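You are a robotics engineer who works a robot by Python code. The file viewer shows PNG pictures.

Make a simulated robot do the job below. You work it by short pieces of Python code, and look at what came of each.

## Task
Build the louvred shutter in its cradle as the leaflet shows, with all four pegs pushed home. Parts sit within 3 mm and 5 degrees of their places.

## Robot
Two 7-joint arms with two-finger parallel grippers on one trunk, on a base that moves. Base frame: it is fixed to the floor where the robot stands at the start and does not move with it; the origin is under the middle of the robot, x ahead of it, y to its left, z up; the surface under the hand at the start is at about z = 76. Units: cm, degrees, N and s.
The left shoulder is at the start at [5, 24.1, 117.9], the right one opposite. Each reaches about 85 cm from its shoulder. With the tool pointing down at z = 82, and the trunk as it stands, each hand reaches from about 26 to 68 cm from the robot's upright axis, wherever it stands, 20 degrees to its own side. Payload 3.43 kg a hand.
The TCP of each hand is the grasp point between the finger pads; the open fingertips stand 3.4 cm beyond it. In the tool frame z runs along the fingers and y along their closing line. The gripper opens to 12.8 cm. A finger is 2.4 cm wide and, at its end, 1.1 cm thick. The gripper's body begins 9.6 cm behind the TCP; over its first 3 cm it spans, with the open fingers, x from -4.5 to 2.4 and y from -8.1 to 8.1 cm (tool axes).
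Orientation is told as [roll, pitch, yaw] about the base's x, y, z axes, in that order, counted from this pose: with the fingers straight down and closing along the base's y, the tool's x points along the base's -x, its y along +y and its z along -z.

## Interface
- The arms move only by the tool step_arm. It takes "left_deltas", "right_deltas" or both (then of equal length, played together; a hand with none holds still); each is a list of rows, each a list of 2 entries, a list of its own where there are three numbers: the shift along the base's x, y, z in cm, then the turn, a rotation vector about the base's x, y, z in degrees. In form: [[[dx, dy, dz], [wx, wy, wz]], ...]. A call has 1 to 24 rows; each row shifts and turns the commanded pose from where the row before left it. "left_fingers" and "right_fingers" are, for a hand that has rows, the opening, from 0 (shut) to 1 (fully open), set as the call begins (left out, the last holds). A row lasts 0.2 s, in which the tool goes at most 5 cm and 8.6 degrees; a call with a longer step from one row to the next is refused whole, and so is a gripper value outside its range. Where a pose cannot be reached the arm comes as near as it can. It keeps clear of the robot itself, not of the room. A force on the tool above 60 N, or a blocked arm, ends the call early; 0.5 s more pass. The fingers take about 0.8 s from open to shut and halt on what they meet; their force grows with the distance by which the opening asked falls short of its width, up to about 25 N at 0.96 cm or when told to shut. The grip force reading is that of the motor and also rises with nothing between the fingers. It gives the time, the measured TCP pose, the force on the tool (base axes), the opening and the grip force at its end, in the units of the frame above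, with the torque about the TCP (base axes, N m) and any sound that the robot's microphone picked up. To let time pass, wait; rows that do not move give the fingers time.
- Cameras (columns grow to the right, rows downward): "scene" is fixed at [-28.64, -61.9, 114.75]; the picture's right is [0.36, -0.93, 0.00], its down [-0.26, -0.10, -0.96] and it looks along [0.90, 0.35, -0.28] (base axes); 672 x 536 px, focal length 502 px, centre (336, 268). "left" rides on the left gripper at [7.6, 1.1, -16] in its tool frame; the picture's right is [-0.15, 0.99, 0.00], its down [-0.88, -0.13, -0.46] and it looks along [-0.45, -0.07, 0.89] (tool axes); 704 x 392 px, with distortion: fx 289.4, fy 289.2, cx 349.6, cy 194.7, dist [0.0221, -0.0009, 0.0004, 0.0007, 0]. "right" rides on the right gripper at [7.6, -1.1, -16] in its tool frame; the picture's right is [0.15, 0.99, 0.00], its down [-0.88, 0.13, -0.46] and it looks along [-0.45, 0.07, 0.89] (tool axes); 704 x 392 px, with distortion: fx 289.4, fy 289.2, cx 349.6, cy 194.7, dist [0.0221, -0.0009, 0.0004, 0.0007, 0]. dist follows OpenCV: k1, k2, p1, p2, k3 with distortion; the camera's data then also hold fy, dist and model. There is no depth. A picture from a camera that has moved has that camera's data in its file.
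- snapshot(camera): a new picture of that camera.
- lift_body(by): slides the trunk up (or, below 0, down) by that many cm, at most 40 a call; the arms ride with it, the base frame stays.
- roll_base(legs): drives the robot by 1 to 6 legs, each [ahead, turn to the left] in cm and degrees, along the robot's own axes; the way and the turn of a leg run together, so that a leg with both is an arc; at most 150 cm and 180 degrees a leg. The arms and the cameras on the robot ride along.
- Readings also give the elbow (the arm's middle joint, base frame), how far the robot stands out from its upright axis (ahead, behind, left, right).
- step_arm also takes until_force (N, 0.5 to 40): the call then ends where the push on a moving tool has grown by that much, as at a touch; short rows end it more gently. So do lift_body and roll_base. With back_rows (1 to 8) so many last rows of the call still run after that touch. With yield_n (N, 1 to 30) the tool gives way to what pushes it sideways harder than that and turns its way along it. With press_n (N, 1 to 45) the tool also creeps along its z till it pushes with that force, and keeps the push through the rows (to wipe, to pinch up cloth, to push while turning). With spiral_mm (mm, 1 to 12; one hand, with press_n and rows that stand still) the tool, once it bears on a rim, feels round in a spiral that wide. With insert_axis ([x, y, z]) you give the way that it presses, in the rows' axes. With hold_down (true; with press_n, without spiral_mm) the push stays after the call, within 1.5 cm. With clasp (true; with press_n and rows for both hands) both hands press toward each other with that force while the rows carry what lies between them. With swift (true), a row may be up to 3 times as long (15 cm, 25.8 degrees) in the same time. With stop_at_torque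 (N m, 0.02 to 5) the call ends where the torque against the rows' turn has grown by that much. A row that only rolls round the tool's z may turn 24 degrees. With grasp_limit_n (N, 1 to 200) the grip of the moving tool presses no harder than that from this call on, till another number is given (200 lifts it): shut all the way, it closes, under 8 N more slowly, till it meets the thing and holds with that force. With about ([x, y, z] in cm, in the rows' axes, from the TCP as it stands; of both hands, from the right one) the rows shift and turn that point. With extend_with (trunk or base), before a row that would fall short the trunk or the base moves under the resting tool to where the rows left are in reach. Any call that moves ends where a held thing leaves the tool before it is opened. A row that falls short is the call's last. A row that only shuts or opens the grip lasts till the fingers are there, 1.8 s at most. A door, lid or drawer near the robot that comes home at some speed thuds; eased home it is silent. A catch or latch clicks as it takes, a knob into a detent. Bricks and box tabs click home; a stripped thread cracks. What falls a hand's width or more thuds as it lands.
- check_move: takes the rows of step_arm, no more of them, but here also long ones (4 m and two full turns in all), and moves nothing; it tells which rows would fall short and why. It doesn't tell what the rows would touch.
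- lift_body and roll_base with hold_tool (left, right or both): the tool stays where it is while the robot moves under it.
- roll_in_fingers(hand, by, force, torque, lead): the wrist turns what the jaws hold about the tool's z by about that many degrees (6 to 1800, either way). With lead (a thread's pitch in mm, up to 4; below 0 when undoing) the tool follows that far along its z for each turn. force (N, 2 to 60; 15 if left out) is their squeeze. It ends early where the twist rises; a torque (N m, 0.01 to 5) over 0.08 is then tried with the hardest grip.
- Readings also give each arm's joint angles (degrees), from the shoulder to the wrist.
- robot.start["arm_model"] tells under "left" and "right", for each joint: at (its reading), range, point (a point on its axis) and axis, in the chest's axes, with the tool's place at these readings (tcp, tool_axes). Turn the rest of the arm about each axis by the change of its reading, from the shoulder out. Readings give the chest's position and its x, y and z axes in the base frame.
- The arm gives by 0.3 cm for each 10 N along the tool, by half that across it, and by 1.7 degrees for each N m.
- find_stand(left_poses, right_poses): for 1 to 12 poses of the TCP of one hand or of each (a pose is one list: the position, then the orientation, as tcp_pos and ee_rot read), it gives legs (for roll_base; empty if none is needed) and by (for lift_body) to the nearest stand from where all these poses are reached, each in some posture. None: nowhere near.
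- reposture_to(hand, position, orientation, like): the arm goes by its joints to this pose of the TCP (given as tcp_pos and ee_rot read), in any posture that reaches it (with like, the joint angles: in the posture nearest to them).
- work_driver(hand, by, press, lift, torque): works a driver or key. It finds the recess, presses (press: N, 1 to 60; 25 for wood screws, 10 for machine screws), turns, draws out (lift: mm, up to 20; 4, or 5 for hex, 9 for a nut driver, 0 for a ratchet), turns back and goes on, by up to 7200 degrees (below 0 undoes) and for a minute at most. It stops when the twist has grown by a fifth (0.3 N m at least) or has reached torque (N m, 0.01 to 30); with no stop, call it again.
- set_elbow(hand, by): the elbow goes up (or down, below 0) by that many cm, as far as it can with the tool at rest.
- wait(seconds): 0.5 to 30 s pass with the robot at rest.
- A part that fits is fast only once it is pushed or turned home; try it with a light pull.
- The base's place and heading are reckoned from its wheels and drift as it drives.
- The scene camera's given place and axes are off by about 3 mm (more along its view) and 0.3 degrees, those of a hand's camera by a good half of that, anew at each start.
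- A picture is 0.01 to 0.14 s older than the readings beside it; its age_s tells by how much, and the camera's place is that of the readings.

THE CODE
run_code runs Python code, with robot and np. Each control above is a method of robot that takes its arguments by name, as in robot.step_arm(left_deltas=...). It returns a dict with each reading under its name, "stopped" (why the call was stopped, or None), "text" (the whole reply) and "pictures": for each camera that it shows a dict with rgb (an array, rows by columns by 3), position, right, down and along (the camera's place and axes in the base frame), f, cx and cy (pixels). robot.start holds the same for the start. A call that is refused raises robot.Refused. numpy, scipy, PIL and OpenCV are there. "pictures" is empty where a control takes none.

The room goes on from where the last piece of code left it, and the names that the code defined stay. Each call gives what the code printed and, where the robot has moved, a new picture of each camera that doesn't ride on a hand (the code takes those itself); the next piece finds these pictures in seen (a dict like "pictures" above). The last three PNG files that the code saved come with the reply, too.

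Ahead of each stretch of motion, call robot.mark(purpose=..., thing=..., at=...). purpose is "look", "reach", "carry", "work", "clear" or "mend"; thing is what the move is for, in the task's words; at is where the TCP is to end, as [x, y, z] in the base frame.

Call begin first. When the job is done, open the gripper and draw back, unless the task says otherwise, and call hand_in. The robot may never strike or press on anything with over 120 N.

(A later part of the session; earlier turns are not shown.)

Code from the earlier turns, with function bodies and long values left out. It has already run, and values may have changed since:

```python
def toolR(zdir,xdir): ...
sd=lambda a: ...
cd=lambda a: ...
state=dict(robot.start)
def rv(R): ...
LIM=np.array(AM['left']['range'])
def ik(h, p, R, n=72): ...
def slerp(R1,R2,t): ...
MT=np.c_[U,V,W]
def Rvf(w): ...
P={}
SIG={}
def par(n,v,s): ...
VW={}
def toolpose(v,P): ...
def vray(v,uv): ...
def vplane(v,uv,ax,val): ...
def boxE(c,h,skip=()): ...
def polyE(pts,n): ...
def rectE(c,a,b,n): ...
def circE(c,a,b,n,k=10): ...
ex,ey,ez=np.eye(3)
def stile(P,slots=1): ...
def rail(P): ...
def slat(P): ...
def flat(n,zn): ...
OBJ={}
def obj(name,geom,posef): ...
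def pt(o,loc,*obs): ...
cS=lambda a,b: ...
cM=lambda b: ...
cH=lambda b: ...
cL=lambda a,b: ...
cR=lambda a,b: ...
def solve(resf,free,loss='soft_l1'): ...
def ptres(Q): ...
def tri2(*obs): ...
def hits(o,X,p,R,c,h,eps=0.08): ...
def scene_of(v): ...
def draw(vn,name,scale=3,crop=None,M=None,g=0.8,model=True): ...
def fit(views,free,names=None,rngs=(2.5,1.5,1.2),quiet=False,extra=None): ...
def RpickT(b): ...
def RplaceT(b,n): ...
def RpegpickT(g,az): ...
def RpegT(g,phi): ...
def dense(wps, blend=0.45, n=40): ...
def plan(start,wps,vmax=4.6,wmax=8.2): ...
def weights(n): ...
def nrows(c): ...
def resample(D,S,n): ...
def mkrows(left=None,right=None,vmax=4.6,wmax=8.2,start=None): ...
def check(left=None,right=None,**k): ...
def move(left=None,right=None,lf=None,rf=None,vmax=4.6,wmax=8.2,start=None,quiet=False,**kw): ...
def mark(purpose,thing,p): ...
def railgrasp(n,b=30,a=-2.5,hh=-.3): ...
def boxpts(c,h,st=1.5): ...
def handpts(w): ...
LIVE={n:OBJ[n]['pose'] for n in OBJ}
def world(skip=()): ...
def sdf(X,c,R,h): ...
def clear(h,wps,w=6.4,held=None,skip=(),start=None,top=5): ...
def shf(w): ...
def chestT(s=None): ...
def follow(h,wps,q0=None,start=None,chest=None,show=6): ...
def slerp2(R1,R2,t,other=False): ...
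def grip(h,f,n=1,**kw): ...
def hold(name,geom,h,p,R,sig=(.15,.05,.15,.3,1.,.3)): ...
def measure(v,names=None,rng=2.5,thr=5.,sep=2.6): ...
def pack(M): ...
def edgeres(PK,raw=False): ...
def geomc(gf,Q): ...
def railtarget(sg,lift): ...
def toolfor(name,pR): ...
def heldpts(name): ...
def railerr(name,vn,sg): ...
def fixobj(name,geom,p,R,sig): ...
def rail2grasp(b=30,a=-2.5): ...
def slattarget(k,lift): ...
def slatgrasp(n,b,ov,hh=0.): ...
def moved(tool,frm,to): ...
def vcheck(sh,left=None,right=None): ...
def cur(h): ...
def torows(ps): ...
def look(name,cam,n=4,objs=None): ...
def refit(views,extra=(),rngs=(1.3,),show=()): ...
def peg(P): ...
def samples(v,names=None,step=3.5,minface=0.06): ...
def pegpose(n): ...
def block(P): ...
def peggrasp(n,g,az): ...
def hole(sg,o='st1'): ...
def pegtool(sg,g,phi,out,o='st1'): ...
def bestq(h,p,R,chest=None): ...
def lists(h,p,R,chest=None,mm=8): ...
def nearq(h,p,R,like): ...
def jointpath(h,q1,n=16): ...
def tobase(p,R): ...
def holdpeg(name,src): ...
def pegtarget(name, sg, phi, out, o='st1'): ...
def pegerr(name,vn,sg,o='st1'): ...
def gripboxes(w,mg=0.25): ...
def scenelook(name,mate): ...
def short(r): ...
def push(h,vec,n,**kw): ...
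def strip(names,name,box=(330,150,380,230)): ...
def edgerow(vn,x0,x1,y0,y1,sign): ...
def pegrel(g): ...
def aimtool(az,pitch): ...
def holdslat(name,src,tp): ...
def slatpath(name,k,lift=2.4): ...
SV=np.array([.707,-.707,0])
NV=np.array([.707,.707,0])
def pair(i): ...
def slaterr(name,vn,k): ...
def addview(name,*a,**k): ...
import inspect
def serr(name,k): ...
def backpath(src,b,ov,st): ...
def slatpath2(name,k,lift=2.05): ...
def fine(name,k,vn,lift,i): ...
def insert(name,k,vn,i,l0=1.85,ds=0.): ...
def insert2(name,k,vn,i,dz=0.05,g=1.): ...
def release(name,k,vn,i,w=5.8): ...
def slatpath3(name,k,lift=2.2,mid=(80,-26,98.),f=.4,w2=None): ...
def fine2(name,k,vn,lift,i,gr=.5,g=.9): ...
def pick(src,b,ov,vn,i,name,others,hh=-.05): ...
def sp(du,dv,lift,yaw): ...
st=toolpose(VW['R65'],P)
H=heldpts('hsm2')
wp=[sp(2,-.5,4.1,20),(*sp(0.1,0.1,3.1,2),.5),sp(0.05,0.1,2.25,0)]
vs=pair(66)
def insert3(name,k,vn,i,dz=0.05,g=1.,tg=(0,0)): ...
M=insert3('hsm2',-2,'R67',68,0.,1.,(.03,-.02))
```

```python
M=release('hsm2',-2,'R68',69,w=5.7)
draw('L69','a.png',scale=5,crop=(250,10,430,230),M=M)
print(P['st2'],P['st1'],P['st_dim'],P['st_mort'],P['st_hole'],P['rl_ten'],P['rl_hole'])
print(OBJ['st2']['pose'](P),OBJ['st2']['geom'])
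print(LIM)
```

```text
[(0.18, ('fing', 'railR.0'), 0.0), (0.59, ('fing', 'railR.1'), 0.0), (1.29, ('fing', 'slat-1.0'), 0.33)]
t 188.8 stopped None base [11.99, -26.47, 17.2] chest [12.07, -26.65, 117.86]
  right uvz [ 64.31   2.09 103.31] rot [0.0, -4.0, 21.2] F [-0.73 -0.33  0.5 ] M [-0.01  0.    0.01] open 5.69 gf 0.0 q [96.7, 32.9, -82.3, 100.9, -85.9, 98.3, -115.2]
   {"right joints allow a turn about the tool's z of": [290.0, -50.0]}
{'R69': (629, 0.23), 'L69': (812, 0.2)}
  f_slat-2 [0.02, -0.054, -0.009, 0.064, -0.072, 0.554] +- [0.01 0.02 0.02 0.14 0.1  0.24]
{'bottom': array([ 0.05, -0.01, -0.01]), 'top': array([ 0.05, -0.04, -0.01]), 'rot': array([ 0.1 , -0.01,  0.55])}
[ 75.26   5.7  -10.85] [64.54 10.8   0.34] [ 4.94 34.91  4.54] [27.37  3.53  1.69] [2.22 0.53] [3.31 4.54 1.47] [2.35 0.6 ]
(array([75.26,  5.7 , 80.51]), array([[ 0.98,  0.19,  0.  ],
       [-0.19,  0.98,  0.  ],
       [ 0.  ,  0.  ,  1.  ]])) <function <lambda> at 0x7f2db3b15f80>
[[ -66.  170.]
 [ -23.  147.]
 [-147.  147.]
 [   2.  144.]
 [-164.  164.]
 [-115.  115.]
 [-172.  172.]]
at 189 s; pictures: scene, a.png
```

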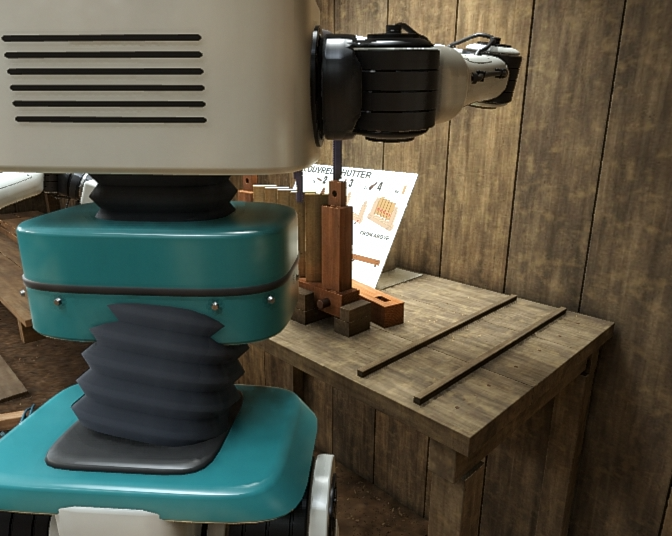

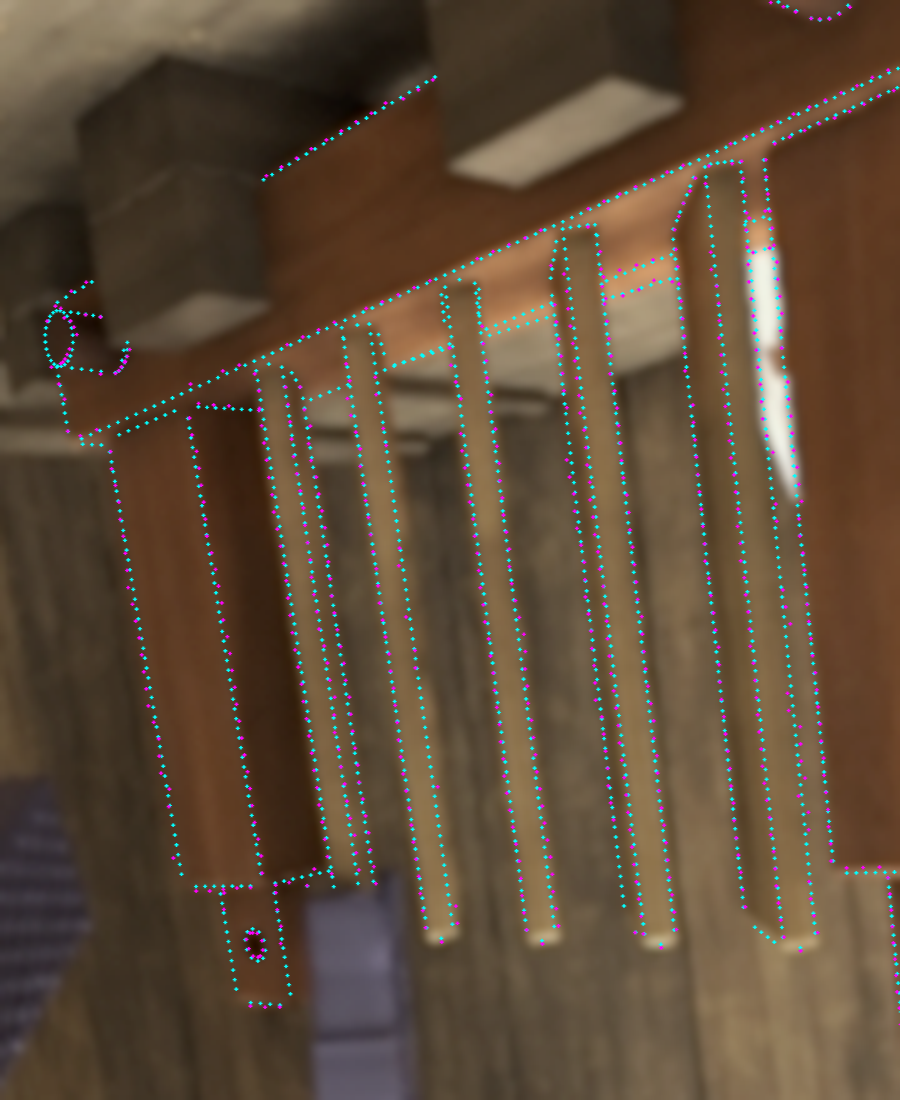

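```python
def stgrasp(b=0,off=0.,dz=-.5):
    p,R=OBJ['st2']['pose'](P);Rt=R@toolR([0,sd(b),-cd(b)],[0,-cd(b),-sd(b)]);return p+R@np.array([0,off,dz]),Rt
def sttarget(lift,tilt=0.,d=(0,0),yaw=0.):
    p,R=OBJ['st1']['pose'](P);Rs=Rvf([0,0,yaw])@R@Rvf([tilt,0,0]);b=p+np.array([d[0],d[1],P['rl_dim'][1]+lift])
    return b+Rs[:,2]*P['st_dim'][2],Rs@Rvf([0,0,180])
def armclear(h,q_E_W,skip=()):
    E,Wp=q_E_W;X=np.array([E*(1-t)+Wp*t for t in np.linspace(0,1,16)]);return min((round(float(sdf(X,*b).min()),1),n) for n,b in world(skip).items())
st=toolpose(VW['R69'],P)
c,Rc=chestT()
for b in (-8,0,8,15):
    gs=stgrasp(b);pl=moved(gs,OBJ['st2']['pose'](P),sttarget(0));hv=moved(gs,OBJ['st2']['pose'](P),sttarget(6.5))
    print('b',b,gs[0],pl[0])
    for nm,ps in(('gs',gs),('pl',pl),('hv',hv)):
        r=ik('right',Rc.T@(ps[0]-c),Rc.T@ps[1],72)
        if r is None: print('  ',nm,None);continue
        q,E,Wp,m,_=r;ok_=np.where((q[:,5]>0)&(m>0)&(np.abs(q[:,1]-45)<60)&(q[:,2]<0))[0]
        if len(ok_)==0: print('  ',nm,'none');continue
        i=ok_[np.argmax(m[ok_])];print('  ',nm,len(ok_),q[i].round(0),round(m[i]),(c+Rc@E[i]).round(0),armclear('right',(c+Rc@E[i],c+Rc@Wp)), 'worst',min(armclear('right',(c+Rc@E[j],c+Rc@Wp)) for j in ok_))
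    print('  ',clear('right',[(gs[0]+[0,0,28],gs[1])],w=6.4,start=gs,top=6))
```

```text
b -8 [75.26  5.7  80.01] [ 64.54  10.8  103.44]
   gs 7 [  53.    4.  -32.   52. -155.  106.  164.] 8 [ 62. -18. 101.] (3.0, 'railR.0') worst (2.5, 'railR.0')
   pl 21 [ 114.   20. -109.   84.  -67.   75.   10.] 38 [ 68. -22. 130.] (23.4, 'railR.1') worst (13.2, 'railR.1')
   hv 20 [ 123.   18. -112.   79.  -58.   79.    6.] 35 [ 66. -23. 134.] (29.4, 'railR.1') worst (19.2, 'railR.1')
   [(0.47, ('fing', 'table'), 0.0), (0.73, ('fing', 'st2.0'), 0.17), (0.85, ('fing', 'cr2'), 0.0), (2.18, ('body', 'slat-1.0'), 0.42), (2.73, ('body', 'slat0.0'), 0.08), (3.21, ('fing', 'st1.0'), 0.08)]
b 0 [75.26  5.7  80.01] [ 64.54  10.8  103.44]
   gs 5 [  46.    7.  -27.   64. -155.  104.  164.] 8 [ 61. -20.  98.] (3.0, 'railR.0') worst (2.4, 'railR.0')
   pl 19 [ 114.   13. -111.   74.  -63.   83.    7.] 32 [ 66. -19. 130.] (24.0, 'railR.1') worst (15.6, 'railR.1')
   hv 18 [ 125.   10. -118.   69.  -51.   85.    0.] 29 [ 63. -19. 135.] (29.9, 'railR.1') worst (20.5, 'railR.1')
   [(0.61, ('fing', 'table'), 0.0), (0.73, ('fing', 'st2.0'), 0.17), (0.83, ('fing', 'cr2'), 0.08), (1.93, ('body', 'slat-1.0'), 0.42), (2.73, ('body', 'slat0.0'), 0.08), (3.18, ('fing', 'st1.0'), 0.0)]
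b 8 [75.26  5.7  80.01] [ 64.54  10.8  103.44]
   gs 11 [  40.    9.  -22.   74. -156.  101.  163.] 8 [ 60. -23.  95.] (3.4, 'railR.0') worst (2.9, 'railR.0')
   pl 17 [ 115.    5. -117.   64.  -56.   89.    1.] 26 [ 64. -16. 130.] (24.4, 'railL.1') worst (16.6, 'railR.1')
   hv 15 [ 124.    2. -124.   58.  -45.   93.   -5.] 22 [ 61. -16. 134.] (29.8, 'railR.1') worst (23.3, 'railR.1')
   [(0.47, ('fing', 'table'), 0.0), (0.73, ('fing', 'st2.0'), 0.17), (0.77, ('fing', 'cr2'), 0.0), (1.8, ('body', 'slat-2.0'), 0.0), (1.91, ('body', 'slat-1.0'), 0.42), (2.72, ('body', 'slat0.0'), 0.0)]
b 15 [75.26  5.7  80.01] [ 64.54  10.8  103.44]
   gs 17 [  35.   12.  -21.   81. -153.   96.  164.] 8 [ 60. -25.  94.] (4.4, 'railR.0') worst (3.5, 'railR.0')
   pl 15 [ 115.   -2. -124.   53.  -50.   96.   -4.] 19 [ 61. -13. 130.] (23.0, 'railL.1') worst (18.4, 'railR.1')
   hv 12 [ 122.   -6. -130.   47.  -40.  101.  -10.] 14 [ 58. -13. 133.] (29.0, 'railR.1') worst (24.3, 'railR.1')
   [(0.41, ('fing', 'table'), 0.0), (0.72, ('fing', 'cr2'), 0.0), (0.73, ('fing', 'st2.0'), 0.17), (1.06, ('body', 'slat-2.0'), 0.0), (1.45, ('body', 'railR.0'), 0.17), (1.9, ('body', 'slat-1.0'), 0.25)]
at 189 s; pictures: none, as the robot has not moved
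```

```python
def stgrasp(b=0,off=0.,dz=-.5,cam=-1):
    # b>0: tool leans to the stile's -y at the pick; cam: side of the camera
    p,R=OBJ['st2']['pose'](P);Rt=R@toolR([0,sd(b),-cd(b)],np.array([0,cd(b),sd(b)])*cam);return p+R@np.array([0,off,dz]),Rt
def post(ps,c=c,Rc=Rc,minclear=7,h='right'):
    r=ik(h,Rc.T@(ps[0]-c),Rc.T@ps[1],120)
    if r is None: return None
    q,E,Wp,m,_=r;out=[]
    for j in np.where(m>0)[0]:
        a=armclear(h,(c+Rc@E[j],c+Rc@Wp))[0]
        if a>=minclear: out.append((round(m[j]),q[j].round(0).tolist(),(c+Rc@E[j]).round(0).tolist(),a))
    best={}
    for o in out:
        k=(o[1][5]>0,o[1][6]>0,o[1][2]>0)
        if k not in best or o[0]>best[k][0]: best[k]=o
    return sorted(best.values(),key=lambda x:-x[0])
for cam in(1,-1):
  for b in (-20,-12,0,12,25):
    gs=stgrasp(b,cam=cam);pl=moved(gs,OBJ['st2']['pose'](P),sttarget(0))
    print('cam',cam,'b',b)
    for nm,ps in(('gs',gs),('pl',pl)):
        r=post(ps,minclear=5)
        print('   ',nm,None if r is None else [x for x in r if x[1][5]>0 and x[1][2]<0])
```

```text
cam 1 b -20
    gs []
    pl [(10, [96.0, 31.0, -84.0, 96.0, -90.0, 79.0, -162.0], [72.0, -26.0, 121.0], 20.2), (1, [140.0, 11.0, -146.0, 96.0, -31.0, 38.0, 171.0], [61.0, -23.0, 140.0], 21.9)]
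cam 1 b -12
    gs [(33, [83.0, 10.0, -112.0, 44.0, -79.0, 81.0, -4.0], [67.0, -16.0, 113.0], 7.4)]
    pl [(7, [103.0, 25.0, -92.0, 88.0, -82.0, 82.0, -165.0], [70.0, -24.0, 124.0], 21.6), (1, [137.0, 6.0, -145.0, 88.0, -29.0, 49.0, 171.0], [60.0, -21.0, 140.0], 23.5)]
cam 1 b 0
    gs [(43, [81.0, 23.0, -103.0, 64.0, -90.0, 72.0, 5.0], [70.0, -22.0, 113.0], 8.6), (26, [63.0, 22.0, -67.0, 64.0, -118.0, 89.0, 0.0], [68.0, -23.0, 105.0], 7.2)]
    pl [(3, [102.0, 16.0, -92.0, 74.0, -79.0, 95.0, -169.0], [68.0, -19.0, 124.0], 21.5), (2, [133.0, -1.0, -145.0, 74.0, -26.0, 66.0, 169.0], [58.0, -17.0, 138.0], 25.8)]
cam 1 b 12
    gs [(52, [76.0, 33.0, -95.0, 78.0, -101.0, 63.0, 10.0], [72.0, -28.0, 111.0], 7.9), (31, [51.0, 27.0, -54.0, 78.0, -126.0, 84.0, 0.0], [67.0, -28.0, 101.0], 7.0)]
    pl [(3, [125.0, -8.0, -144.0, 58.0, -28.0, 84.0, 168.0], [58.0, -13.0, 134.0], 23.6)]
cam 1 b 25
    gs [(53, [72.0, 42.0, -94.0, 89.0, -110.0, 50.0, 15.0], [72.0, -33.0, 110.0], 7.3), (33, [40.0, 32.0, -45.0, 89.0, -131.0, 74.0, -1.0], [66.0, -33.0, 98.0], 6.7)]
    pl [(6, [111.0, -16.0, -141.0, 33.0, -37.0, 106.0, 165.0], [56.0, -8.0, 127.0], 20.9)]
cam -1 b -20
    gs []
    pl [(46, [109.0, 30.0, -101.0, 96.0, -79.0, 68.0, 16.0], [71.0, -27.0, 127.0], 21.7), (8, [136.0, 16.0, -139.0, 96.0, -43.0, 42.0, -1.0], [63.0, -24.0, 138.0], 21.9)]
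cam -1 b -12
    gs [(2, [93.0, 3.0, -144.0, 44.0, -47.0, 70.0, 170.0], [65.0, -13.0, 118.0], 8.1)]
    pl [(41, [112.0, 24.0, -104.0, 88.0, -73.0, 74.0, 13.0], [69.0, -24.0, 128.0], 22.8), (12, [132.0, 13.0, -135.0, 88.0, -43.0, 54.0, -1.0], [63.0, -22.0, 137.0], 23.5)]
cam -1 b 0
    gs []
    pl [(32, [116.0, 12.0, -115.0, 74.0, -60.0, 81.0, 5.0], [66.0, -19.0, 131.0], 24.3), (19, [124.0, 8.0, -128.0, 74.0, -47.0, 74.0, -0.0], [63.0, -18.0, 134.0], 25.2)]
cam -1 b 12
    gs [(3, [92.0, 28.0, -123.0, 78.0, -83.0, 48.0, -169.0], [72.0, -25.0, 118.0], 7.9), (2, [40.0, 16.0, -31.0, 78.0, -145.0, 95.0, 170.0], [63.0, -26.0, 96.0], 5.0)]
    pl [(23, [117.0, 0.0, -124.0, 58.0, -50.0, 91.0, -3.0], [62.0, -14.0, 131.0], 23.6), (19, [112.0, 3.0, -113.0, 58.0, -60.0, 96.0, 1.0], [63.0, -14.0, 129.0], 23.5)]
cam -1 b 25
    gs [(14, [96.0, 34.0, -131.0, 89.0, -94.0, 29.0, -158.0], [72.0, -28.0, 119.0], 7.3), (11, [28.0, 13.0, -16.0, 89.0, -151.0, 88.0, 161.0], [58.0, -28.0, 92.0], 5.3)]
    pl [(8, [111.0, -15.0, -138.0, 33.0, -40.0, 107.0, -14.0], [57.0, -8.0, 127.0], 20.9)]
at 189 s; pictures: none, as the robot has not moved
```

```python
def stpath(b):
    gs=stgrasp(b,cam=-1);src=OBJ['st2']['pose'](P)
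    pre=(gs[0]+[1.,-.2,6.],gs[1])
    app=[(st[0]+[0,0,3.],st[1],.8),(st[0]+[1.5,.3,6.],st[1]),(np.array([77.,4.5,107.]),slerp(st[1],gs[1],.6)),(gs[0]+[2,-.4,18],gs[1]),pre]
    T=lambda pR:moved(gs,src,pR)
    def sm(u,v,z,yaw): return T((np.array([u,v,z]),Rvf([0,0,yaw])))
    y0=P['st2'][2]
    carry=[sm(src[0][0]+1.5,src[0][1],85,y0),sm(77,6,108,y0),sm(75,6.5,112,y0-15),sm(69,8.5,112.5,y0-85),sm(65,10.5,112.5,y0-155),T(sttarget(6.))]
    return gs,app,carry,T(sttarget(0))
for b in (10,12,14,17):
    gs,app,carry,pl=stpath(b)
    print(b,check(right=app+[gs]),'|',check(right=app+[gs]+carry+[pl]))
    print('   ',clear('right',app+[gs],w=5.7,start=st,top=4),clear('right',[gs],w=6.8,start=app[-1],top=5))
    print('   ',post(gs,minclear=5)[:1],post(carry[-1])[:1])
```

```text
10 (12, 'every row is in reach') | (39, 'every row is in reach')
    [(-0.15, ('fing', 'st2.0'), 0.89), (0.16, ('fing', 'railR.0'), 0.0), (0.36, ('fing', 'slat-2.0'), 0.05), (0.45, ('fing', 'table'), 1.0)] [(0.24, ('fing', 'st2.0'), 0.33), (0.45, ('fing', 'table'), 1.0), (0.56, ('fing', 'cr2'), 1.0), (1.4, ('body', 'slat-2.0'), 1.0), (1.91, ('body', 'slat-1.0'), 1.0)]
    [(50, [76.0, 32.0, -95.0, 76.0, 80.0, -65.0, 9.0], [71.0, -27.0, 111.0], 8.1)] [(20, [123.0, -0.0, -125.0, 56.0, -44.0, 95.0, -6.0], [60.0, -15.0, 134.0], 29.3)]
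12 (12, 'every row is in reach') | (39, 'every row is in reach')
    [(-0.15, ('fing', 'st2.0'), 0.89), (0.16, ('fing', 'railR.0'), 0.0), (0.36, ('fing', 'slat-2.0'), 0.05), (0.43, ('fing', 'table'), 1.0)] [(0.24, ('fing', 'st2.0'), 0.33), (0.43, ('fing', 'table'), 1.0), (0.54, ('fing', 'cr2'), 1.0), (1.12, ('body', 'slat-2.0'), 1.0), (1.92, ('body', 'slat-1.0'), 1.0)]
    [(52, [76.0, 33.0, -95.0, 78.0, 79.0, -63.0, 10.0], [72.0, -28.0, 111.0], 7.9)] [(18, [123.0, -3.0, -127.0, 52.0, -43.0, 97.0, -7.0], [60.0, -14.0, 134.0], 29.1)]
14 (12, 'every row is in reach') | (39, 'every row is in reach')
    [(-0.15, ('fing', 'st2.0'), 0.89), (0.16, ('fing', 'railR.0'), 0.0), (0.36, ('fing', 'slat-2.0'), 0.05), (0.42, ('fing', 'table'), 1.0)] [(0.23, ('fing', 'st2.0'), 0.33), (0.42, ('fing', 'table'), 1.0), (0.53, ('fing', 'cr2'), 1.0), (1.07, ('body', 'slat-2.0'), 1.0), (1.64, ('body', 'railR.0'), 1.0)]
    [(52, [74.0, 35.0, -92.0, 80.0, 76.0, -63.0, 10.0], [72.0, -29.0, 110.0], 7.8)] [(16, [122.0, -5.0, -129.0, 49.0, -41.0, 99.0, -9.0], [59.0, -13.0, 133.0], 28.9)]
17 (12, 'every row is in reach') | (39, 'every row is in reach')
    [(-0.15, ('fing', 'st2.0'), 0.89), (0.16, ('fing', 'railR.0'), 0.0), (0.36, ('fing', 'slat-2.0'), 0.05), (0.41, ('fing', 'table'), 1.0)] [(0.23, ('fing', 'st2.0'), 0.33), (0.41, ('fing', 'table'), 1.0), (0.51, ('fing', 'cr2'), 1.0), (1.07, ('body', 'slat-2.0'), 1.0), (1.2, ('body', 'railR.0'), 1.0)]
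    [(54, [73.0, 37.0, -93.0, 83.0, 75.0, -59.0, 12.0], [72.0, -30.0, 110.0], 7.7)] [(12, [121.0, -9.0, -133.0, 44.0, -38.0, 103.0, -11.0], [58.0, -12.0, 132.0], 28.4)]
at 189 s; pictures: scene
```

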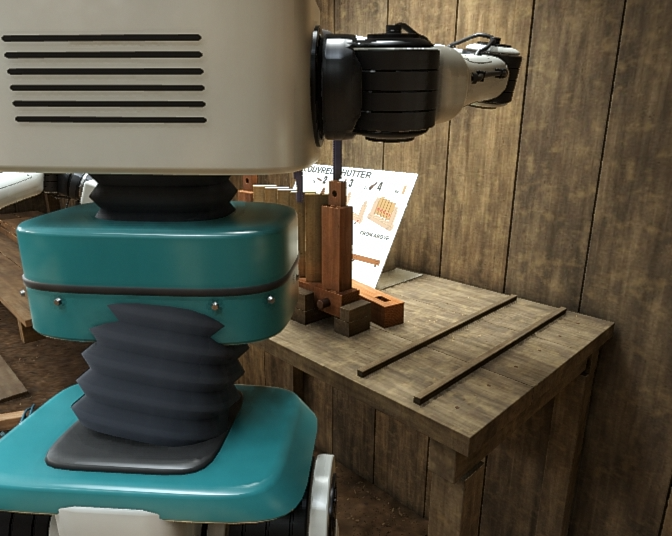

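```python
gs,app,carry,pl=stpath(13)
mark('reach','top stile',gs[0])
r=move(right=app,start={'right':st},vmax=3.6)
print(state['right_elbow'],MT.T@np.array(state['right_elbow']))
vs=pair(70)
M=fit(vs,['n_R70','n_L70'])
print(P['n_R70'])
draw('L70','a.png',scale=2,M=M);draw('R70','b.png',scale=2,M=M)
```

```text
right rows 13 err [-0.16 -0.07 -0.01] [ 0.17  0.36 -0.28]
t 192.1 stopped None base [12.0, -26.47, 17.2] chest [11.96, -26.61, 117.99]
  right uvz [76.06  5.46 86.  ] rot [0.4, -13.1, 54.4] F [-0.19  0.9  -0.1 ] M [0.   0.   0.03] open 5.69 gf 0.1 q [79.1, 36.6, -89.8, 82.0, -99.6, 69.7, -170.7]
   {"right joints allow a turn about the tool's z of": [350.0, 0.0]}
[53.55, -56.62, 113.16] [ 72.16 -29.44 113.16]
{'R70': (618, 0.24), 'L70': (825, 0.21)}
[ 0.04  0.07  0.05  0.31 -0.35 -0.1 ]
at 192 s; pictures: scene, a.png, b.png
```

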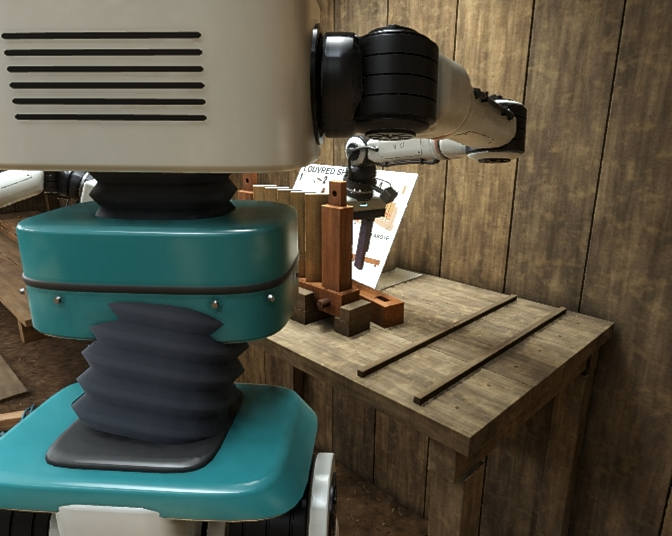

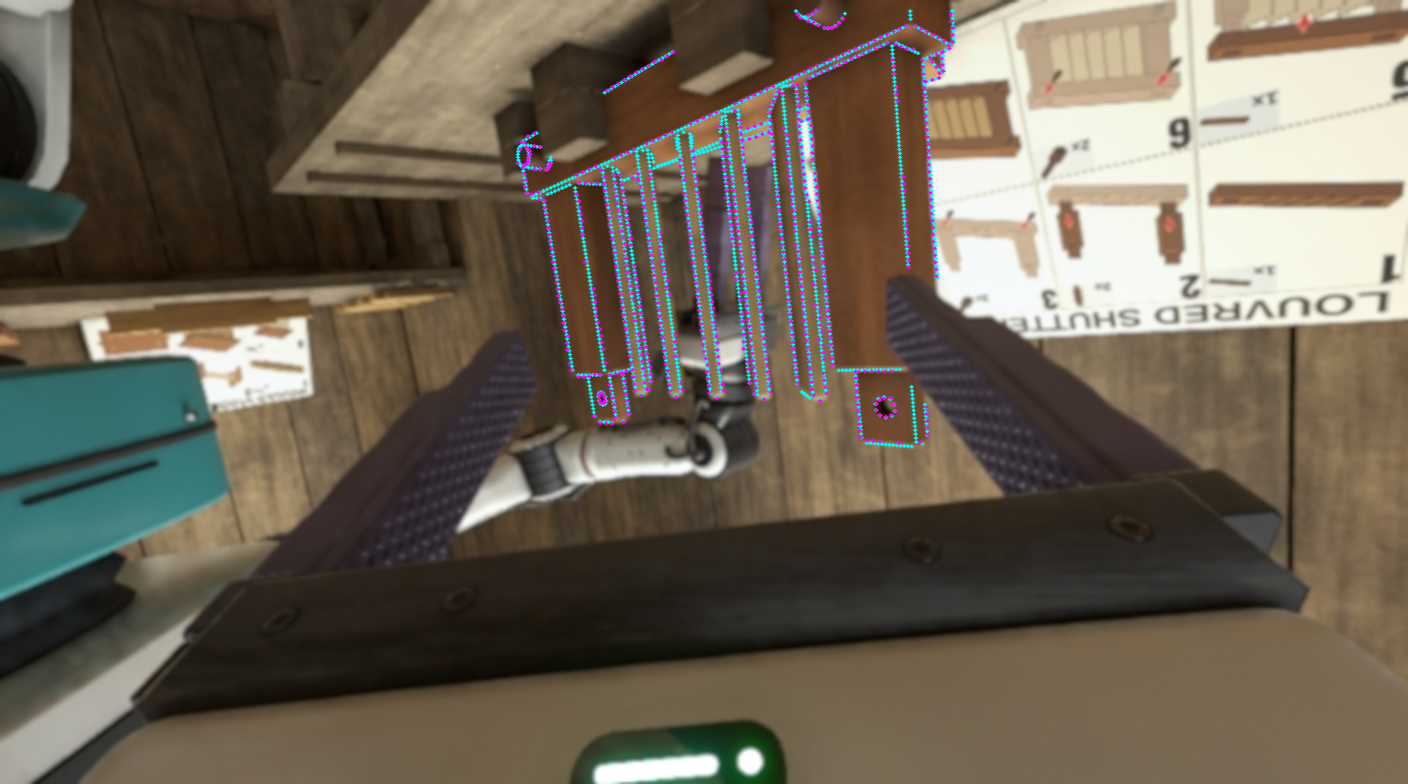

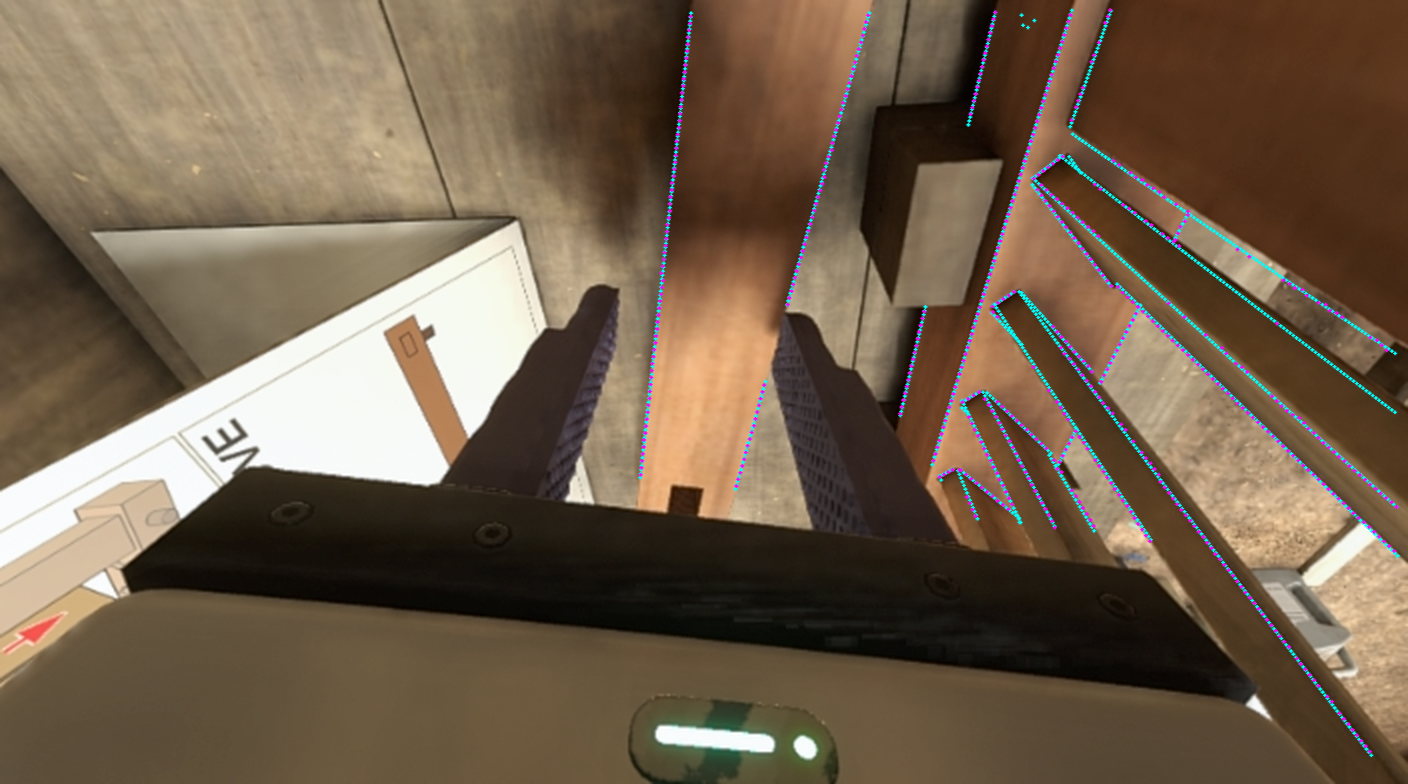

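```python
SL=['f_slat2','f_slat1','f_slat0','f_slat-1','f_slat-2']
vws=['R65','L65','R69','L69','R70','L70','R61','L61','L62']
M=fit(vws,['n_'+x for x in vws]+SL+['f_railL','f_railR'])
for k in range(-2,3): print(k,serr('slat%d'%k,k))
print(P['n_R70'])
st=toolpose(VW['R70'],P);gs=stgrasp(13,cam=-1);gs=(gs[0]+[.1,0,0],gs[1])
wp=[(gs[0]+[.15,0,3.5],gs[1]),gs]
print(clear('right',wp,w=6.6,start=st,top=6),check(right=wp,start={'right':st}))
```

```text
{'R65': (527, 0.21), 'L65': (818, 0.22), 'R69': (623, 0.17), 'L69': (800, 0.22), 'R70': (704, 0.21), 'L70': (826, 0.22), 'R61': (722, 0.21), 'L61': (769, 0.2), 'L62': (800, 0.2)}
  f_slat2 [0.308, -0.215, -0.05, 1.796, 2.541, -0.898] +- [0.02 0.01 0.02 0.12 0.16 0.12]
  f_slat1 [0.052, -0.09, 0.002, 0.28, 0.05, -0.472] +- [0.02 0.02 0.01 0.19 0.22 0.13]
  f_slat0 [0.015, -0.053, -0.031, 0.068, 0.044, 0.042] +- [0.01 0.01 0.01 0.08 0.07 0.11]
  f_slat-1 [0.022, -0.066, -0.026, 0.215, 0.081, 0.514] +- [0.01 0.01 0.01 0.06 0.05 0.1 ]
  f_slat-2 [0.053, -0.056, -0.029, 0.03, -0.063, -0.188] +- [0.01 0.01 0.02 0.07 0.09 0.07]
  f_railL [0.032, 0.042, 0.006, 0.308, 0.584, -0.693] +- [0.01 0.01 0.01 0.07 0.12 0.16]
  f_railR [0.105, -0.007, 0.051, -0.043, -0.018, -0.576] +- [0.01 0.01 0.01 0.03 0.03 0.08]
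-2 {'bottom': array([ 0.08,  0.01, -0.03]), 'top': array([ 0.07, -0.01, -0.03]), 'rot': array([ 0.07, -0.02, -0.19])}
-1 {'bottom': array([ 0.03, -0.02, -0.03]), 'top': array([ 0.1 , -0.05, -0.03]), 'rot': array([0.09, 0.21, 0.51])}
0 {'bottom': array([ 0.03, -0.02, -0.03]), 'top': array([ 0.06, -0.03, -0.03]), 'rot': array([0.02, 0.08, 0.04])}
1 {'bottom': array([0.06, 0.  , 0.  ]), 'top': array([ 0.14, -0.05,  0.  ]), 'rot': array([ 0.16,  0.23, -0.47])}
2 {'bottom': array([-0.15, -0.02, -0.04]), 'top': array([ 0.89,  0.15, -0.06]), 'rot': array([-0.53,  3.07, -0.9 ])}
[ 0.06  0.09  0.03  0.07 -0.12 -0.06]
[(0.39, ('fing', 'st2.0'), 0.33), (0.43, ('fing', 'table'), 1.0), (0.74, ('fing', 'cr2'), 1.0), (1.15, ('body', 'slat-2.0'), 1.0), (1.91, ('body', 'railR.0'), 1.0), (1.97, ('body', 'slat-1.0'), 1.0)] (2, 'every row is in reach')
at 192 s; pictures: scene
```

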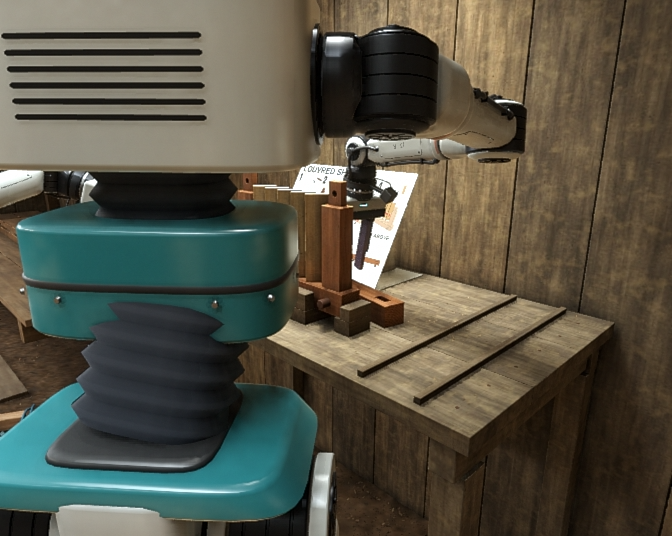

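```python
for n in SL: SIG[n]=np.array([.2,.2,.03,.08,.08,1.]);P[n][3:5]=0
P['f_slat2'][:]=[.02,-.02,0,0,0,-.4]
vws=['R36','L36','R44','L44','R50','L50','R61','L61','R65','L65','R69','L69','R70','L70']
M=fit(vws,['n_'+x for x in vws]+SL+['f_railL','f_railR'])
for k in range(-2,3): print(k,serr('slat%d'%k,k))
st=toolpose(VW['R70'],P)
r=move(right=wp,start={'right':st},rf=6.6/12.8,vmax=1.7)
vs=pair(71)
M=fit(vs,['n_R71','n_L71'])
tp=toolpose(VW['R71'],P);print(P['n_R71'],tp[0]-gs[0],rv(tp[1]@gs[1].T))
draw('R71','b.png',scale=2,M=M)
```

```text
{'R36': (608, 0.12), 'L36': (666, 0.17), 'R44': (614, 0.11), 'L44': (748, 0.19), 'R50': (741, 0.19), 'L50': (777, 0.18), 'R61': (703, 0.22), 'L61': (769, 0.19), 'R65': (522, 0.2), 'L65': (819, 0.22), 'R69': (622, 0.18), 'L69': (808, 0.21), 'R70': (730, 0.25), 'L70': (829, 0.22)}
  f_slat2 [0.011, -0.013, -0.009, 0.156, 0.013, -0.677] +- [0.01 0.01 0.01 0.04 0.05 0.1 ]
  f_slat1 [0.014, -0.06, -0.007, 0.072, -0.091, -0.419] +- [0.01 0.01 0.01 0.04 0.05 0.11]
  f_slat0 [0.022, -0.067, -0.04, 0.056, 0.0, 0.045] +- [0.01 0.01 0.01 0.05 0.04 0.1 ]
  f_slat-1 [0.021, -0.056, -0.037, 0.08, -0.006, 0.596] +- [0.01 0.01 0.01 0.05 0.04 0.1 ]
  f_slat-2 [0.051, -0.044, -0.037, -0.007, -0.041, -0.227] +- [0.01 0.01 0.02 0.05 0.06 0.07]
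  f_railL [0.009, 0.059, 0.006, -0.01, 0.078, -0.398] +- [0.01 0.   0.   0.03 0.04 0.09]
  f_railR [0.091, 0.007, 0.057, -0.063, 0.007, -0.511] +- [0.01 0.01 0.01 0.03 0.03 0.07]
-2 {'bottom': array([ 0.07,  0.01, -0.04]), 'top': array([ 0.06,  0.  , -0.04]), 'rot': array([ 0.02, -0.03, -0.23])}
-1 {'bottom': array([ 0.05, -0.01, -0.04]), 'top': array([ 0.06, -0.04, -0.04]), 'rot': array([0.06, 0.05, 0.6 ])}
0 {'bottom': array([ 0.06, -0.03, -0.04]), 'top': array([ 0.07, -0.04, -0.04]), 'rot': array([0.04, 0.04, 0.05])}
1 {'bottom': array([ 0.05, -0.01, -0.01]), 'top': array([ 0.05, -0.05, -0.01]), 'rot': array([ 0.12, -0.01, -0.42])}
2 {'bottom': array([-0.  ,  0.02, -0.01]), 'top': array([ 0.04, -0.02, -0.01]), 'rot': array([ 0.1 ,  0.12, -0.68])}
right rows 5 err [-0.12 -0.01 -0.01] [0.12 0.08 0.15]
t 193.4 stopped None base [11.99, -26.47, 17.2] chest [11.95, -26.62, 117.99]
  right uvz [75.2   5.71 80.  ] rot [0.1, -13.1, 54.9] F [-0.62  0.16 -0.3 ] M [ 0.01 -0.02 -0.03] open 6.61 gf 0.1 q [73.5, 34.2, -92.0, 78.9, -103.6, 63.5, -170.4]
   {"right joints allow a turn about the tool's z of": [360.0, 0.0]}
{'R71': (382, 0.63), 'L71': (806, 0.23)}
[ 0.07  0.    0.02  0.05 -0.24  0.05] [-0.09  0.01  0.03] [ 0.17 -0.2   0.17]
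at 193 s; pictures: scene, b.png
```

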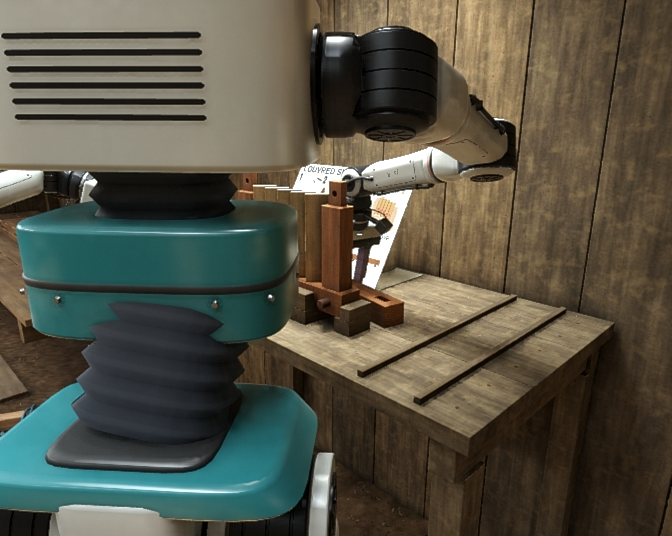

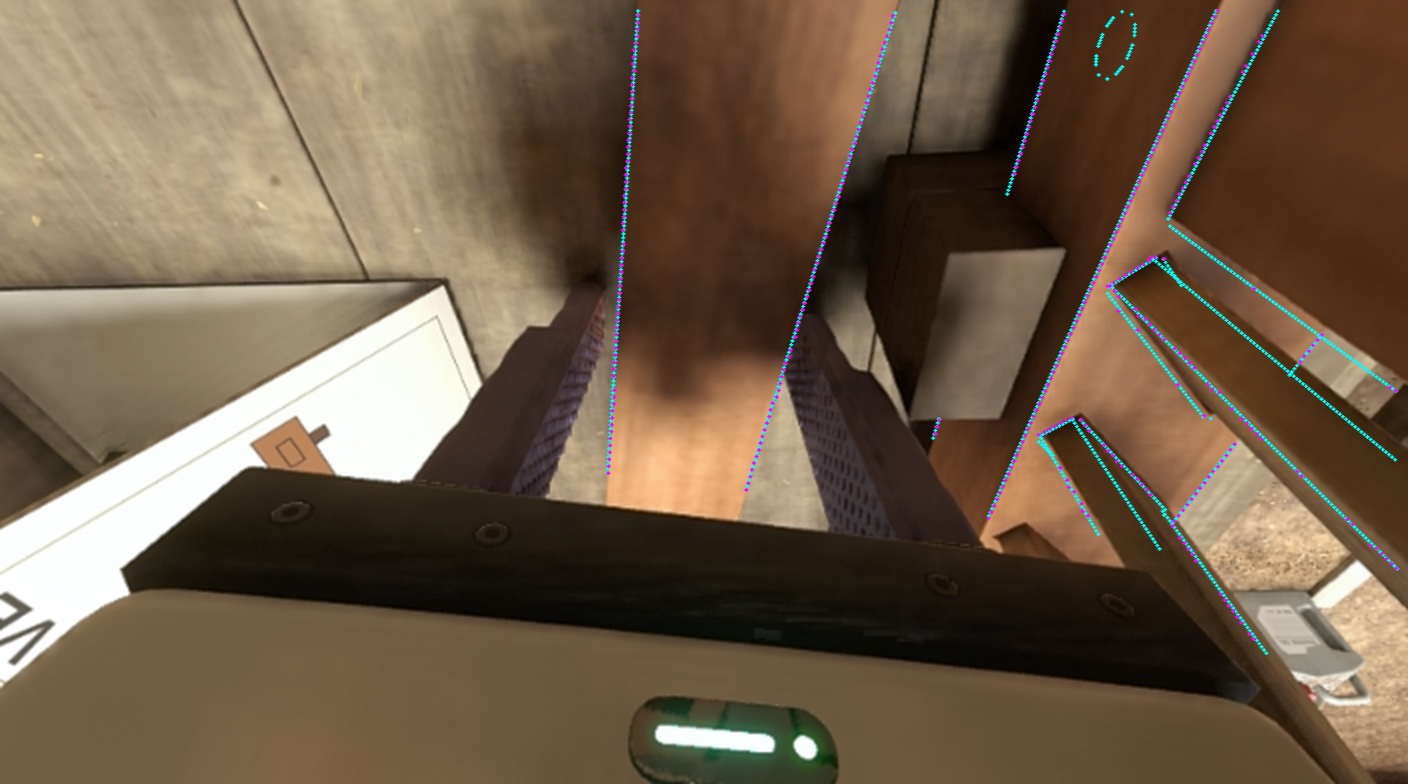

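```python
r=grip('right',0)
v=look('R72','right')
def stileT(P):
    Wd,L,H=P['st_dim'];ms,ml,mw=P['st_mort'];pit,sl,sw,an=P['st_slot'];hz,hr=P['st_hole']
    E=boxE([0,0,-H/2],[Wd/2,L/2,H/2]);s=np.array([cd(an),-sd(an),0]);n=np.array([sd(an),cd(an),0])
    for sg in(-1,1):
        E+=rectE(ey*sg*ms/2,ex*mw/2,ey*ml/2,ez)+rectE(ey*sg*ms/2-ez*H,ex*mw/2,ey*ml/2,-ez)
        E+=circE(np.array([Wd/2,sg*ms/2,-H+P['st_holeT'][0]]),ey*hr,ez*hr,ex)
    for k in range(-2,3): E+=rectE(ey*k*pit-ez*H,s*sl/2,n*sw/2,-ez)
    return E,[(np.array([0,0,-H/2]),np.array([Wd/2,L/2,H/2]))]
par('st_holeT',[P['st_hole'][0]],[.1])
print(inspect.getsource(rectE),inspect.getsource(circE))
M=fit(['R72'],['n_R72','st2'],names=['st2','st1','slat-2','slat-1','slat0','railR'])
print(P['n_R72'])
draw('R72','b.png',scale=2,M=M)
```

```text
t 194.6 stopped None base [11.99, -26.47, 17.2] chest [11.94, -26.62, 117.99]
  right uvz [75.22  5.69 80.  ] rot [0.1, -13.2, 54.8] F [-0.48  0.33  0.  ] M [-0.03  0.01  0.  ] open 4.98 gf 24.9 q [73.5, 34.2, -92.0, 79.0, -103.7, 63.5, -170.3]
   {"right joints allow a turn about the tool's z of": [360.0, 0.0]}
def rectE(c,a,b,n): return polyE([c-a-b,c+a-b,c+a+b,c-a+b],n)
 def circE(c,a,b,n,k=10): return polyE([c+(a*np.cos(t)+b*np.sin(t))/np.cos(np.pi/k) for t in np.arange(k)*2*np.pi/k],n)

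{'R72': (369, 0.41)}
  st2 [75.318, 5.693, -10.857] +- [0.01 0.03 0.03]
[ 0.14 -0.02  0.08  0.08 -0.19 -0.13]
at 195 s; pictures: scene, b.png
```

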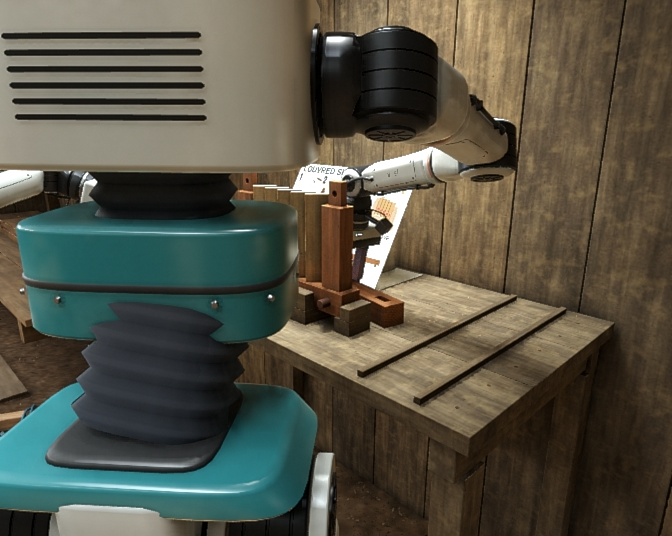

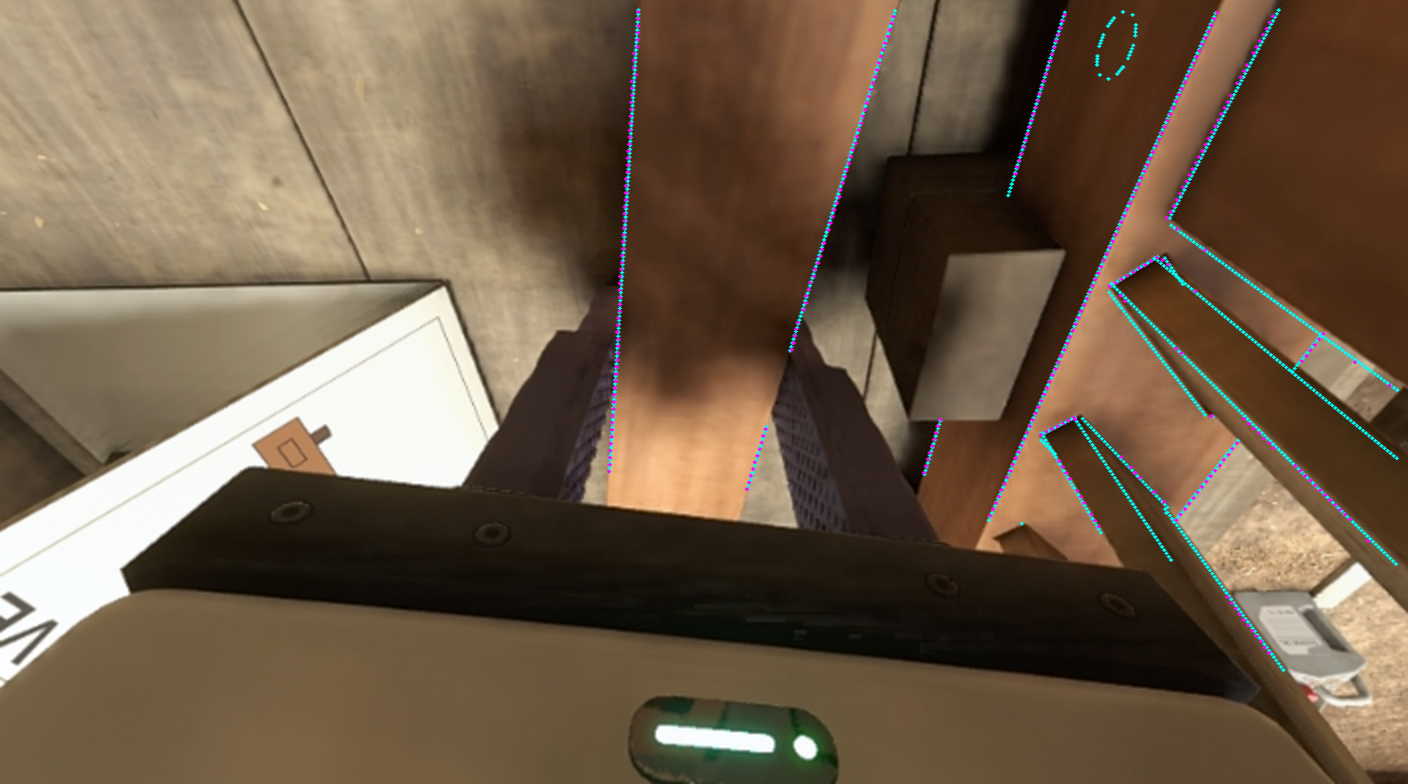

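```python
def hold2(name,geom,h,p,R,tp,sig):
    rel=(tp[1].T@(p-tp[0]),tp[1].T@R);par('h_'+name,np.zeros(6),sig)
    def relp(Q): d=Q['h_'+name];return rel[0]+d[:3],Rvf(d[3:])@rel[1]
    def posef(Q,v=None):
        a,Ra=relp(Q);tp,tR=toolpose(v,Q) if (v is not None and v['cam']==h) else (toolpose(VW[v['mate']],Q) if v is not None and 'mate' in v else cur(h))
        return tp+tR@a,tR@Ra
    OBJ[name]=dict(geom=geom,pose=posef,rel=relp,hand=h);LIVE[name]=posef
st=toolpose(VW['R72'],P);src=OBJ['st2']['pose'](P)
hold2('hst',stileT,'right',*src,st,(.08,.05,.08,.3,.5,.2));del LIVE['st2']
print(OBJ['hst']['rel'](P))
T=lambda pR:toolfor('hst',pR)
def sm(u,v,z,yaw): return T((np.array([u,v,z]),Rvf([0,0,yaw])))
y0=P['st2'][2]
carry=[(*sm(src[0][0]+.6,src[0][1],83.5,y0),1.),sm(77.2,6,90,y0),sm(77,6,108,y0),sm(75,6.5,111.8,y0-12),sm(69,8.5,112,y0-85),sm(65,10.5,112,y0-150),T(sttarget(5.6,1.,(0,0),.7))]
H=heldpts('hst')
print(clear('right',carry,w=4.95,held=H,skip=('hst',),start=st,top=12))
print(check(right=carry,start={'right':st}))
follow('right',carry,show=8)
```

```text
(array([-0.11,  0.05, -0.39]), array([[-0.  , -0.97, -0.23],
       [-1.  ,  0.  , -0.  ],
       [ 0.  ,  0.23, -0.97]]))
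[(-0.04, ('held', 'table'), 0.0), (0.51, ('fing', 'table'), 0.0), (0.63, ('held', 'railR.1'), 1.0), (1.1, ('body', 'slat-2.0'), 0.0), (1.2, ('held', 'railL.1'), 1.0), (1.54, ('fing', 'cr2'), 0.0), (1.81, ('body', 'railR.0'), 0.0), (1.93, ('body', 'slat-1.0'), 0.0), (2.46, ('held', 'cr2'), 0.0), (2.6, ('held', 'cr4'), 0.0), (2.77, ('body', 'slat0.0'), 0.0), (3.27, ('held', 'st1.0'), 0.0)]
(30, 'every row is in reach')
    (array([  74.,   34.,  -92.,   79., -103.,   63., -170.]), 2, array([ 71., -29., 110.]))
    (array([  86.,   37.,  -92.,   81.,  -94.,   72., -172.]), 0, array([ 72., -29., 116.]))
    (array([ 107.,   33.,  -90.,   78.,  -82.,   89., -166.]), 6, array([ 71., -28., 126.]))
    (array([ 117.,   27., -100.,   80.,  -78.,   89., -124.]), 26, array([ 69., -26., 130.]))
    (array([ 123.,   18., -110.,   78.,  -71.,   88.,  -94.]), 27, array([ 66., -23., 134.]))
    (array([ 128.,    7., -121.,   68.,  -58.,   90.,  -64.]), 25, array([ 62., -19., 136.]))
    (array([ 125.,   -1., -123.,   56.,  -50.,   97.,  -35.]), 18, array([ 60., -15., 135.]))
    (array([ 121.,   -2., -124.,   52.,  -46.,   98.,   -7.]), 17, array([ 60., -14., 133.]))
at 195 s; pictures: scene
```

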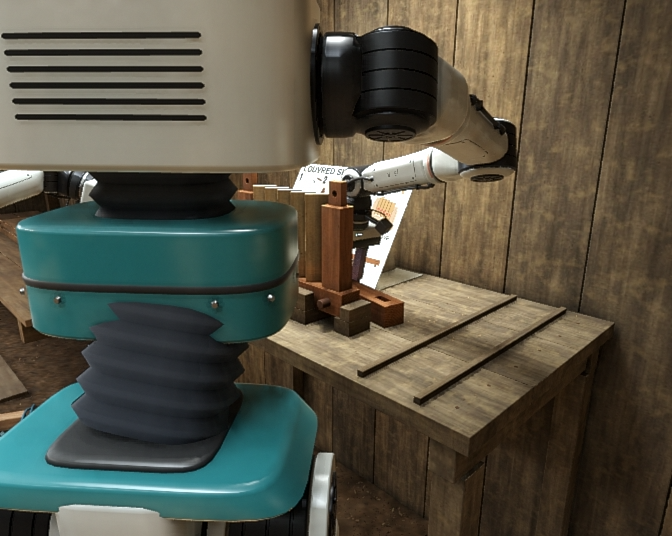

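```python
carry[-1]=T(sttarget(6.1,1.,(0,0),.7))
mark('carry','top stile',T(sttarget(0))[0])
r=move(right=carry,start={'right':st},vmax=4.,wmax=7.6)
vs=pair(73);scenelook('S73','R73')
def sterr(vn):
    p,R=OBJ['hst']['pose'](P,VW[vn]);pt_,Rt=sttarget(0);H_=P['st_dim'][2];F=np.array([SV,NV,ez]);o={}
    b=p-R[:,2]*H_;o['centre']=b-(pt_-Rt[:,2]*H_);o['rot']=rv(R@Rt.T)
    for nm,sg in(('railR',1),('railL',-1)):
        pr,Rr=OBJ[nm]['pose'](P);up=Rr[:,1]*np.sign(Rr[2,1]);top=pr+up*(P['rl_dim'][1]/2+P['rl_ten'][1])
        o[nm]=b+R[:,1]*sg*P['st_mort'][0]/2-top
    for k in range(-2,3):
        ps,Rs=OBJ['slat%d'%k]['pose'](P);o['s%d'%k]=F@(b-R[:,1]*k*P['st_slot'][0]-(ps-Rs[:,1]*P['sl_dim'][1]/2))
    for k_,v_ in o.items(): print('  ',k_,np.round(v_,2))
    return o
sterr('R73')
draw('L73','a.png',scale=4,crop=(240,130,520,290));draw('R73','b.png',scale=2);draw('S73','c.png',scale=6,crop=(225,130,385,250))
```

```text
right rows 32 err [-0.11 -0.07  0.  ] [ 0.08 -0.15  0.32]
t 202.1 stopped None base [11.99, -26.47, 17.2] chest [12.0, -26.57, 117.87]
Traceback (most recent call last):
  File "code28", line 63, in move
    if not quiet or r['stopped']: rep(r,list(ps))
                                  ~~~^^^^^^^^^^^^
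  File "code18", line 11, in rep
    print(' ',h,'uvz',T(np.array(r[h+'_tcp_pos'])),'rot',r[h+'_ee_rot'],'F',T(np.array(r[h+'_force'])),'M',T(np.array(r[h+'_ft_torque'])),'open',r[h+'_opening'],'gf',r[h+'_grasp_force'],'q',r[h+'_joint angles'])
                      ~^^^^^^^^^^^^^^^^^^^^^^^^^^^
  File "code129", line 11, in <lambda>
    T=lambda pR:toolfor('hst',pR)
                ~~~~~~~^^^^^^^^^^
  File "code35", line 6, in toolfor
    a,Ra=OBJ[name]['rel'](P);Rt=pR[1]@Ra.T;return pR[0]-Rt@a,Rt
                                ~~~~~^~~~~
ValueError: matmul: Input operand 0 does not have enough dimensions (has 0, gufunc core with signature (n?,k),(k,m?)->(n?,m?) requires 1)
at 202 s; pictures: scene
```

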